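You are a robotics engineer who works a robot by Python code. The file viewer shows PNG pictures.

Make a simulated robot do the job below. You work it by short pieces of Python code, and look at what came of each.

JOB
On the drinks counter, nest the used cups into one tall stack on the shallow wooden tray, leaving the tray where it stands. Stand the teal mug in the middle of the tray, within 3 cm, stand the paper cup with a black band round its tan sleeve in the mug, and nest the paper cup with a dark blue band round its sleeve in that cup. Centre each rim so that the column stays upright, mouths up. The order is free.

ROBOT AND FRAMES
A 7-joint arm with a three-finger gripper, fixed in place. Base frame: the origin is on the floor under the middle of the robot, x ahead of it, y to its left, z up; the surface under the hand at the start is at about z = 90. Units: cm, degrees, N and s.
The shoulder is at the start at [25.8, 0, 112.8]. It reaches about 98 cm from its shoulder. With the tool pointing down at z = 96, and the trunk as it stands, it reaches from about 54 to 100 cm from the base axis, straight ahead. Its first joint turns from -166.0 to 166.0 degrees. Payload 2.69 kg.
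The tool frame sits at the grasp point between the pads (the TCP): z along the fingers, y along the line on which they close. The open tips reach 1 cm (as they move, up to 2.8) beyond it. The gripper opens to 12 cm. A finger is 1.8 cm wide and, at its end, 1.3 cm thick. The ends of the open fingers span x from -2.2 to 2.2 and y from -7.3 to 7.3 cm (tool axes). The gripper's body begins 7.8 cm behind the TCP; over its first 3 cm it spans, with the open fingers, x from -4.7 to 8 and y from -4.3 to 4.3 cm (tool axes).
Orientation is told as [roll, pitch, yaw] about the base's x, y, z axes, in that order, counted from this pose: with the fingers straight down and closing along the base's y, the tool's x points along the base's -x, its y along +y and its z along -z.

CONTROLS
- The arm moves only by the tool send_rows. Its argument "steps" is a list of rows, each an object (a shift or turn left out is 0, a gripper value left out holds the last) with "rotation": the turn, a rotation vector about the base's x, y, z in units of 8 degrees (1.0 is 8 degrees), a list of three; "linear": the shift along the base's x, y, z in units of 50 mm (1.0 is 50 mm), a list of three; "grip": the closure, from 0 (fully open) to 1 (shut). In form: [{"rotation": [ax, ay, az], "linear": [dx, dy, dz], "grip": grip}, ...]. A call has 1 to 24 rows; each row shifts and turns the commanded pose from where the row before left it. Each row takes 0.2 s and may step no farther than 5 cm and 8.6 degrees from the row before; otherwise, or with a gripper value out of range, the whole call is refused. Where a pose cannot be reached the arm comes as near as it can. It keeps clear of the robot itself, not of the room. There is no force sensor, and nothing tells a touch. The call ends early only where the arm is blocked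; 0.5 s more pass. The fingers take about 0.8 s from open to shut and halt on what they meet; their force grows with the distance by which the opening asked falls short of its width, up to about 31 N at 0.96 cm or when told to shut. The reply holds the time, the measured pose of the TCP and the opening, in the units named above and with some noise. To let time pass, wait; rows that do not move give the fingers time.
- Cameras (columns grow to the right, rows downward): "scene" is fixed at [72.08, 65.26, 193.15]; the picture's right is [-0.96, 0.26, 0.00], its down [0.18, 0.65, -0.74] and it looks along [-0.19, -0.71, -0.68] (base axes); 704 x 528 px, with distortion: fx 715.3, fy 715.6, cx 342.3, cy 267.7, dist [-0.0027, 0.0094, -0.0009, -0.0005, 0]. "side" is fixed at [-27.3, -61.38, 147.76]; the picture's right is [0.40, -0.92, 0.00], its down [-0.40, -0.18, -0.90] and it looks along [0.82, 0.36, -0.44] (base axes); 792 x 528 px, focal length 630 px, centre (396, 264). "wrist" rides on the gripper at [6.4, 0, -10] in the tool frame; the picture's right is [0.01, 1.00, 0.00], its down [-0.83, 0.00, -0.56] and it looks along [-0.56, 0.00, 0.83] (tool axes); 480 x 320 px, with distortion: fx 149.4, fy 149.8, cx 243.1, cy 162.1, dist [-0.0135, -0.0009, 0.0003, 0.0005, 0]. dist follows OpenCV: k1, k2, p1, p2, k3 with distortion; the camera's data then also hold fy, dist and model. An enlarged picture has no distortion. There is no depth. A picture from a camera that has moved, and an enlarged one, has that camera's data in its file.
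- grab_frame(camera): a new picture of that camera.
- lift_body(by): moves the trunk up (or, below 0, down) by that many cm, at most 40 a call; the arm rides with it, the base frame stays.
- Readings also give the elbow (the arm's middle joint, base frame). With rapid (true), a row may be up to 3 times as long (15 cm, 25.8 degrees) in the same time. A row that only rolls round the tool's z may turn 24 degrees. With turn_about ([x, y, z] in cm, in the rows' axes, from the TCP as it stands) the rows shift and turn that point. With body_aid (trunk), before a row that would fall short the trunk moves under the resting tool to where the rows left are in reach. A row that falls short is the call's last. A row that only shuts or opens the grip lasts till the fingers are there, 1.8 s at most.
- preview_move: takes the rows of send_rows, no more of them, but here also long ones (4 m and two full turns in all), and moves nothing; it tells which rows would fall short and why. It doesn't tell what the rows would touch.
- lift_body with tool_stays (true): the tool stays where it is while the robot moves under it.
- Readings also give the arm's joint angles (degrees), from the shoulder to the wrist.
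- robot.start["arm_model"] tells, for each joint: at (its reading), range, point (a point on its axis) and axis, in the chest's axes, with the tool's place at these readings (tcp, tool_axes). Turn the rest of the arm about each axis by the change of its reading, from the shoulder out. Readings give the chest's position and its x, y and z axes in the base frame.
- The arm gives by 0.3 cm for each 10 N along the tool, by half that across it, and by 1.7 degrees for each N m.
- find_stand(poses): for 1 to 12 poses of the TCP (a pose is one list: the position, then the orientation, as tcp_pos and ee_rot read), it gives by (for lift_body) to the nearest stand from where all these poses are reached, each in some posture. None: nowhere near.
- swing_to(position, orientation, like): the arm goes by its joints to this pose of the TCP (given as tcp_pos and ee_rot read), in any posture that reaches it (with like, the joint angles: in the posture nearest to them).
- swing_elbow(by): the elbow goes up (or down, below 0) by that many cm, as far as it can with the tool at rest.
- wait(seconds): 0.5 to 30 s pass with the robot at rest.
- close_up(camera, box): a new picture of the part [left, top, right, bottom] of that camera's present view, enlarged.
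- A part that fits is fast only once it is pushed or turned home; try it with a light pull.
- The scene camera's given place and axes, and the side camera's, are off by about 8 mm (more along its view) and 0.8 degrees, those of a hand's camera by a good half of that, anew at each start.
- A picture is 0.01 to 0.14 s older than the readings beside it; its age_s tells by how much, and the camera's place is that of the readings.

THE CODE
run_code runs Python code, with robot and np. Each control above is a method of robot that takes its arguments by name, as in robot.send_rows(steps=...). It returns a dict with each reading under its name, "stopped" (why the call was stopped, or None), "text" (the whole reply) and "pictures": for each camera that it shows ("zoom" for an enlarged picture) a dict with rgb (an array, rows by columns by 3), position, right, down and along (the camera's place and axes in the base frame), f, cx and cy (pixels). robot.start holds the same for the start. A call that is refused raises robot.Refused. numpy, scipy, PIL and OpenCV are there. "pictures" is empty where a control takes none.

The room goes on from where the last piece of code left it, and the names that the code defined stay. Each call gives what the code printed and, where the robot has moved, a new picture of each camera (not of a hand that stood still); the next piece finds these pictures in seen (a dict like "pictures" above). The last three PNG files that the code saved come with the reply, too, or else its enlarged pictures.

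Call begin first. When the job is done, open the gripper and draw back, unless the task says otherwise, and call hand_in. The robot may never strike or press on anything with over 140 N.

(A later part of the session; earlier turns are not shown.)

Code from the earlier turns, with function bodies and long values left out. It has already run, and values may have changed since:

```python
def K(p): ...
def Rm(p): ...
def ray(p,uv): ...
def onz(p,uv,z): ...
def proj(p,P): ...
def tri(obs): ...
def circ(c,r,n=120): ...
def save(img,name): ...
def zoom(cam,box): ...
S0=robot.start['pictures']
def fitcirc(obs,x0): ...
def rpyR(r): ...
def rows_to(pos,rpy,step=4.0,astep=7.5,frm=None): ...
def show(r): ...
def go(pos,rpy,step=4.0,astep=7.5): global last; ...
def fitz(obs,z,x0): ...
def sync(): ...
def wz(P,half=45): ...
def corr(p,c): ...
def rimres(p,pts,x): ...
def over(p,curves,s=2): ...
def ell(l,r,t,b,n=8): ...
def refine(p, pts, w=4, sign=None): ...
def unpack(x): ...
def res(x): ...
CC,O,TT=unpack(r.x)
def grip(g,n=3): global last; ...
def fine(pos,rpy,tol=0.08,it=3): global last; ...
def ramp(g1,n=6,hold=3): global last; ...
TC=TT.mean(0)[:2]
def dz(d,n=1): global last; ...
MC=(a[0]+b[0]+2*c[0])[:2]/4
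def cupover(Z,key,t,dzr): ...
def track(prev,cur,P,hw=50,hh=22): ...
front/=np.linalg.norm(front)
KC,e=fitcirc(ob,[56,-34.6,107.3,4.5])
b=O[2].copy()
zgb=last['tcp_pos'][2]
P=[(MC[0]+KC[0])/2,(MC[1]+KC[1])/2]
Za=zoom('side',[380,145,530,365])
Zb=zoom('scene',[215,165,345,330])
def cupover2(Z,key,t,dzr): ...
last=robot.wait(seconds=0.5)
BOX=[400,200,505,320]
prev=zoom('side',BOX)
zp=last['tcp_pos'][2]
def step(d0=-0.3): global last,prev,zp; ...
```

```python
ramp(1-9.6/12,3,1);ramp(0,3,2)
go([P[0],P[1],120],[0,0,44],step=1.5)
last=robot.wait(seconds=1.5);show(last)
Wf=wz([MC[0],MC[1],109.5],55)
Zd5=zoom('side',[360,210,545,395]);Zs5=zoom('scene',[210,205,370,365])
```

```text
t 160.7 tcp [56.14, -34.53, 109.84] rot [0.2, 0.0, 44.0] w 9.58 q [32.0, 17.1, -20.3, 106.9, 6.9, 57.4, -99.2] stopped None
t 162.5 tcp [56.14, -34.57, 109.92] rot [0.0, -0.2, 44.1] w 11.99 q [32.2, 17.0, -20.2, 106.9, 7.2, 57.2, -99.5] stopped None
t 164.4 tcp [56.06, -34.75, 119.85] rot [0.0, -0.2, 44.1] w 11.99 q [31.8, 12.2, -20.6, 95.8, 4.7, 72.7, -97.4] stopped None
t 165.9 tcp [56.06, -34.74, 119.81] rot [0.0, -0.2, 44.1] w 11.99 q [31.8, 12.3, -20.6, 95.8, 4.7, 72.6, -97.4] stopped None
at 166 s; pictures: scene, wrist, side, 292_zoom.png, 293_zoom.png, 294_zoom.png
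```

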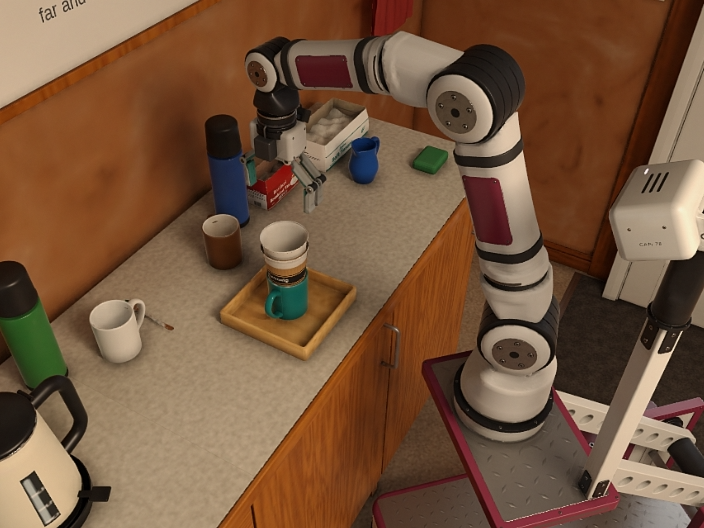

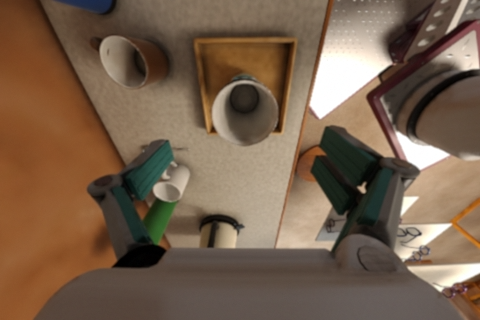

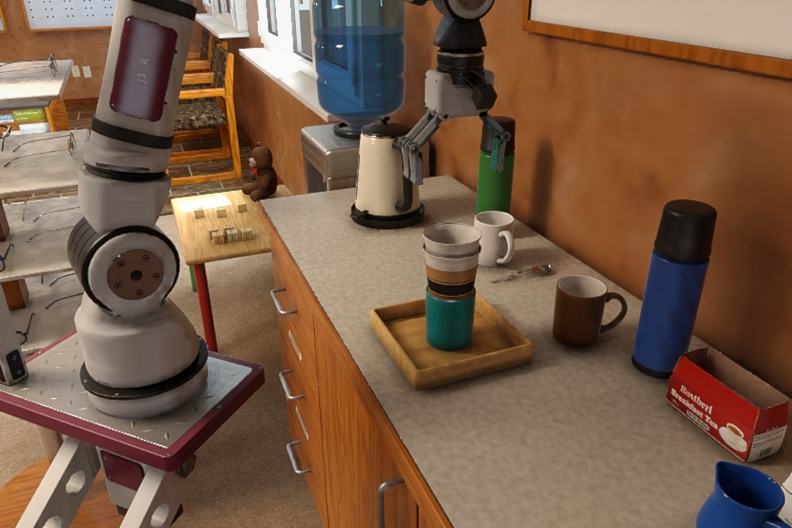

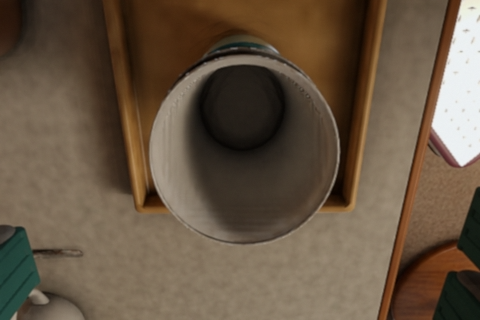

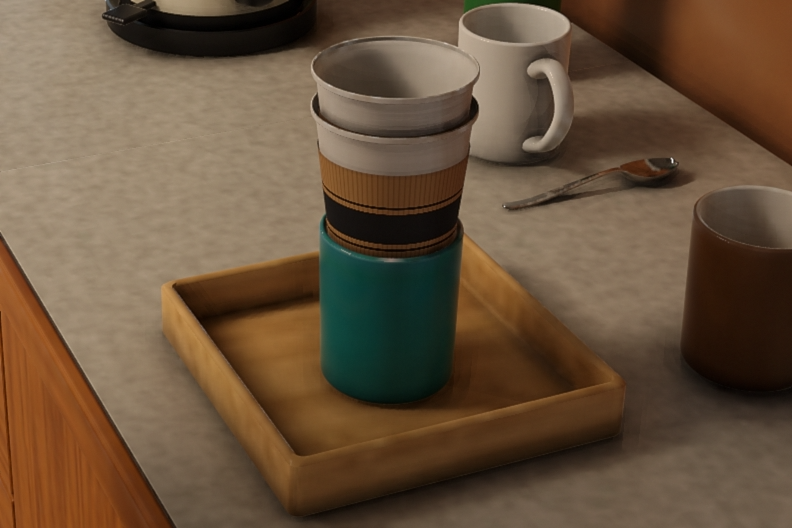

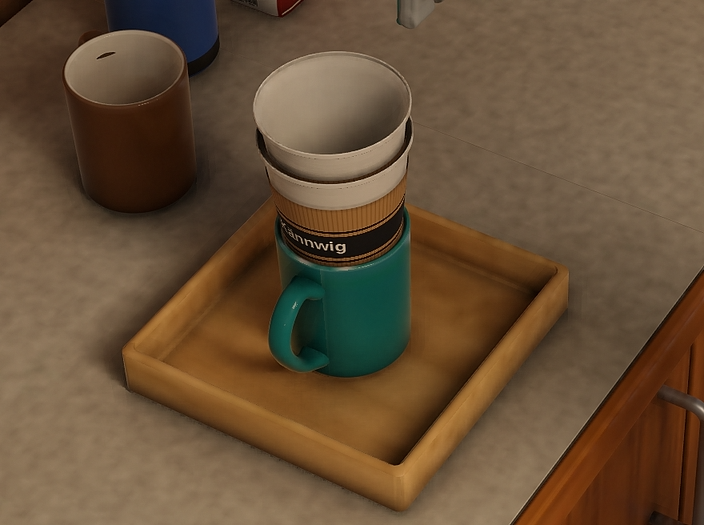

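```python
ob=[(corr(Wf,CC['w']),ell(149,341,54,245)),(corr(Zd5,CC['d']),[(311,68),(480,72),(396,37),(396,103),(336,46),(456,48),(336,93),(456,95)]),(corr(Zs5,CC['s']),[(253,108),(412,102),(333,51),(331,159),(277,69),(388,67),(277,145),(388,141)])]
BC,e=fitcirc(ob,[56,-34.6,109.5,4.5]);print('top rim',BC,e,'mug',MC,'tray',TC,'offset',np.hypot(*(BC[:2]-MC)))
go([P[0],P[1],128],[0,0,44],step=3)
go([42,-30,133],[0,0,10],step=3)
last=robot.wait(seconds=4);show(last)
Zd6=zoom('side',[360,210,545,395]);Zs6=zoom('scene',[210,205,370,365])
print('stack change',np.abs(Zd6['rgb'][30:420,300:490].astype(int)-Zd5['rgb'][30:420,300:490]).mean())
cur=[circ(BC[:3],4.5,40),circ([MC[0],MC[1],107.3],4.5,40),circ([MC[0],MC[1],100.1],3.96,40),TT]
save(over(corr(Zd6,CC['d']),cur),'o1.png')
f=robot.grab_frame(camera='scene')['pictures']['scene']['rgb'];g=robot.grab_frame(camera='side')['pictures']['side']['rgb']
d1=np.clip(np.abs(f.astype(int)-S0['scene']['rgb'])*3,0,255).astype(np.uint8);d2=np.clip(np.abs(g.astype(int)-S0['side']['rgb'])*3,0,255).astype(np.uint8)
save(np.hstack([d1,d2]),'o2.png')
```

```text
top rim [ 56.31 -34.5  109.54   4.51] 0.31 mug [ 56.11 -34.67] tray [ 56.13 -34.51] offset 0.26601221776452305
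t 166.9 tcp [56.2, -34.67, 127.81] rot [0.0, -0.2, 44.1] w 11.99 q [32.0, 11.2, -20.6, 84.3, 4.1, 85.2, -96.5] stopped None
t 168.7 tcp [41.86, -29.85, 133.0] rot [-0.1, -0.3, 9.8] w 11.99 q [33.8, -7.8, -24.2, 95.9, -2.9, 90.9, -67.7] stopped None
t 172.7 tcp [41.87, -29.86, 133.0] rot [0.0, -0.3, 9.9] w 11.99 q [33.8, -7.7, -24.2, 95.9, -2.9, 91.0, -67.7] stopped None
stack change 1.0956050382366171
at 173 s; pictures: scene, wrist, side, o1.png, o2.png
```

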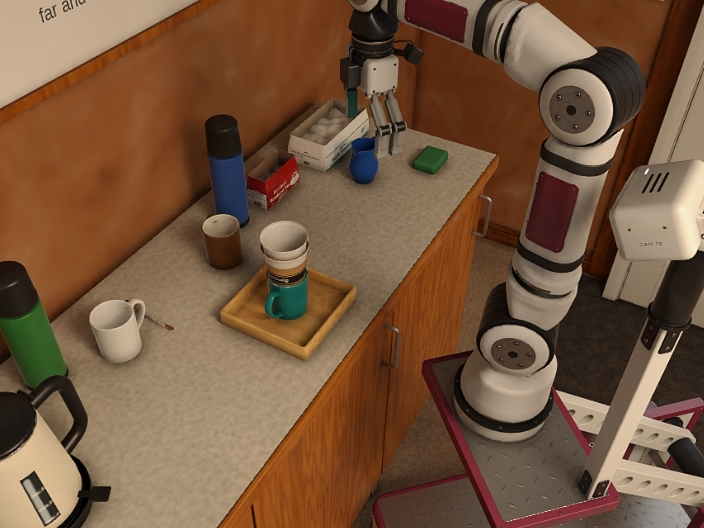

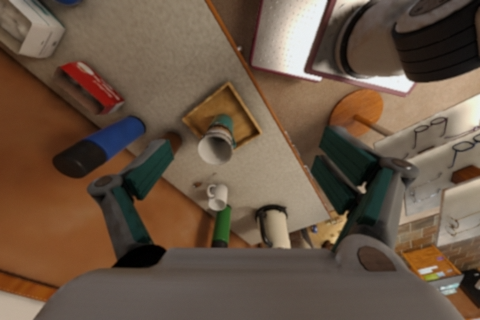

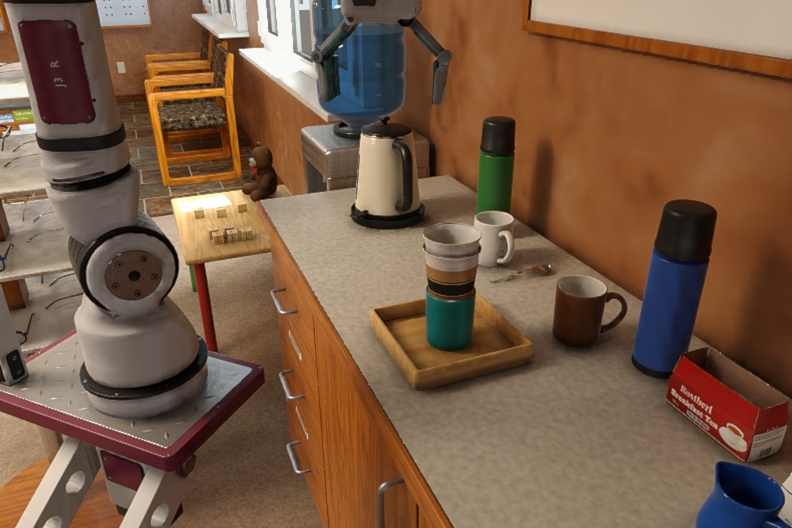

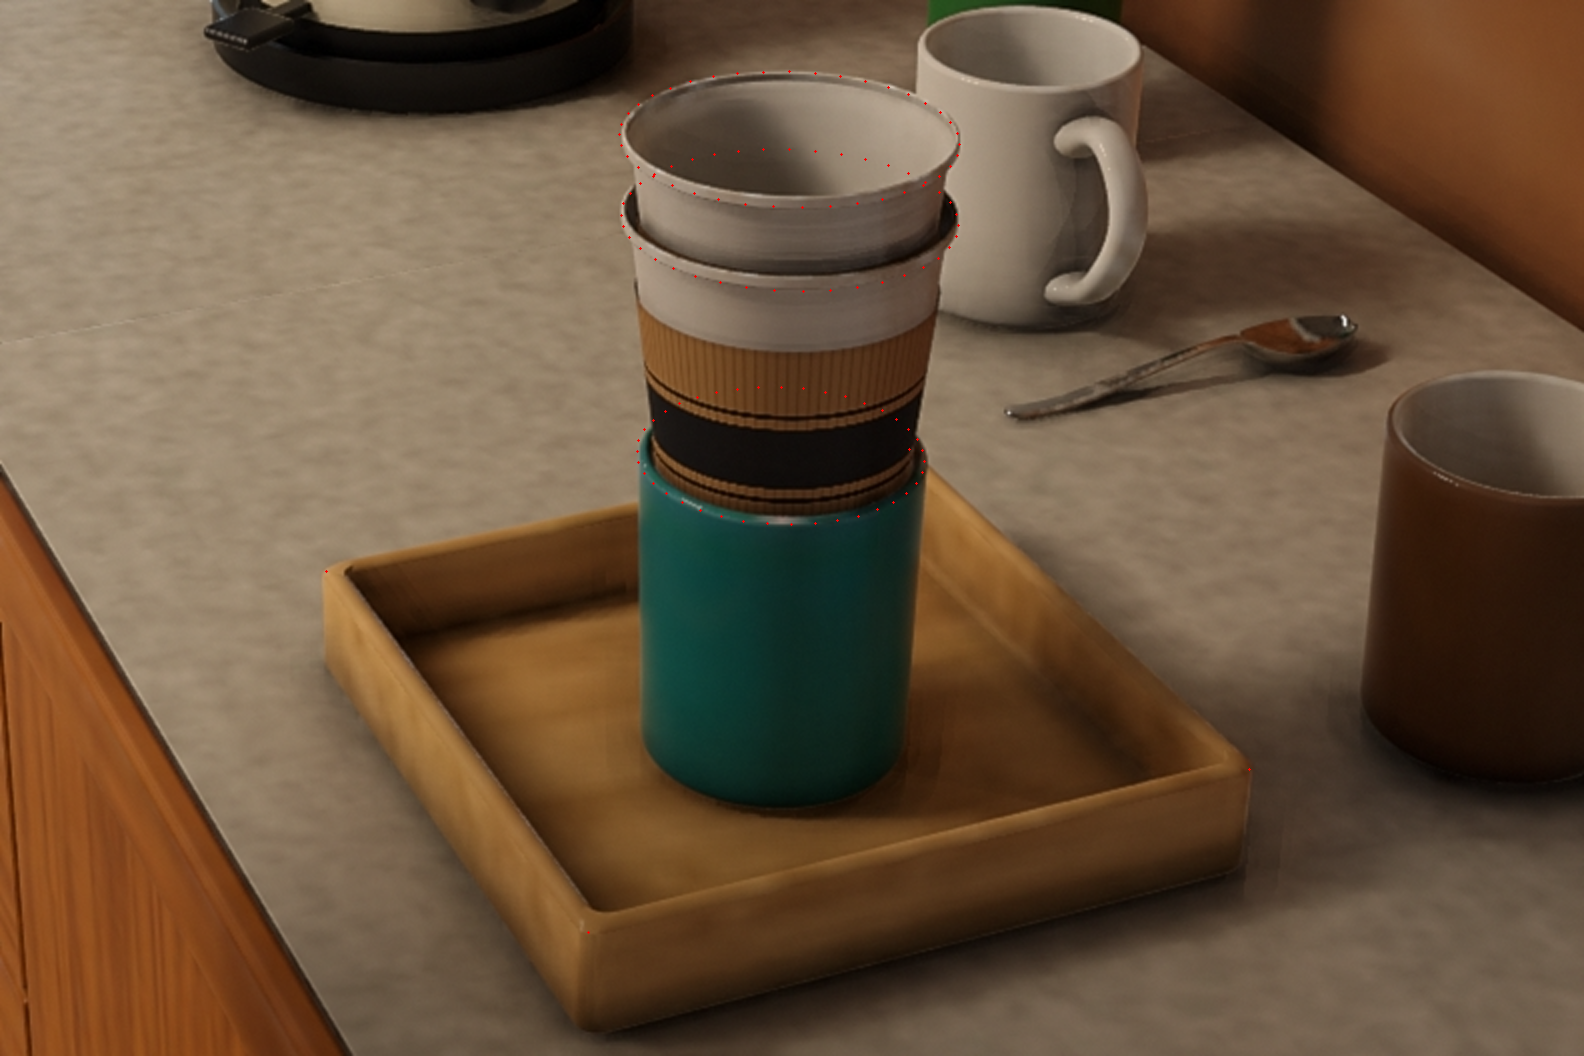

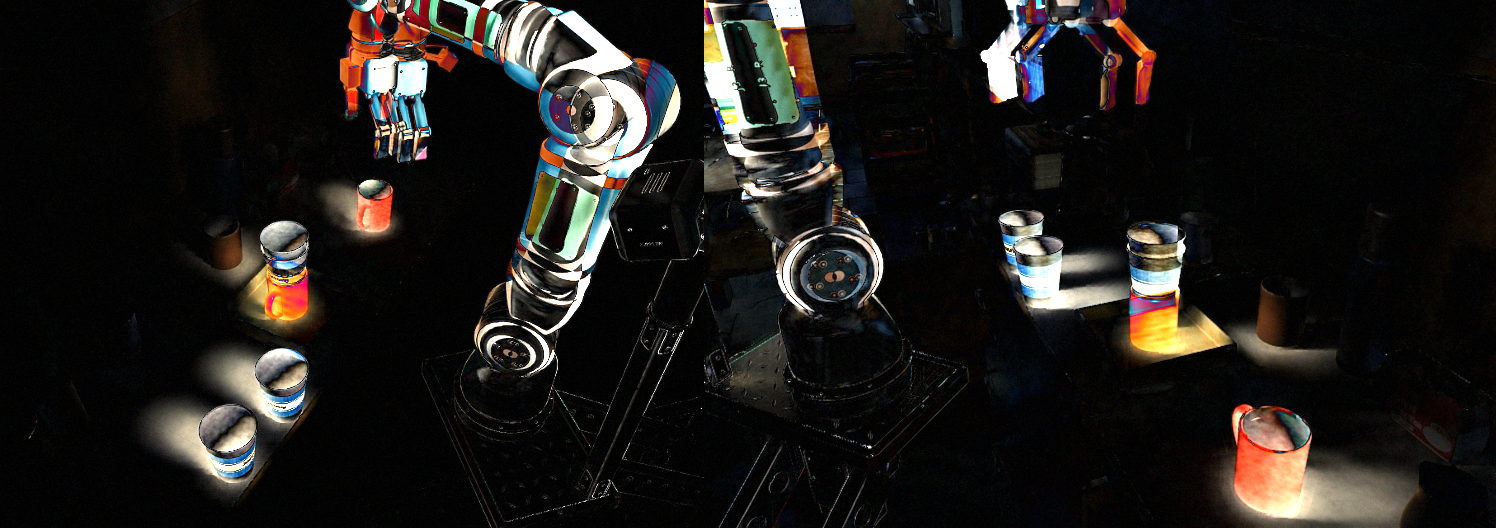

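Request:
hand_in()

```text
Handed in.
```

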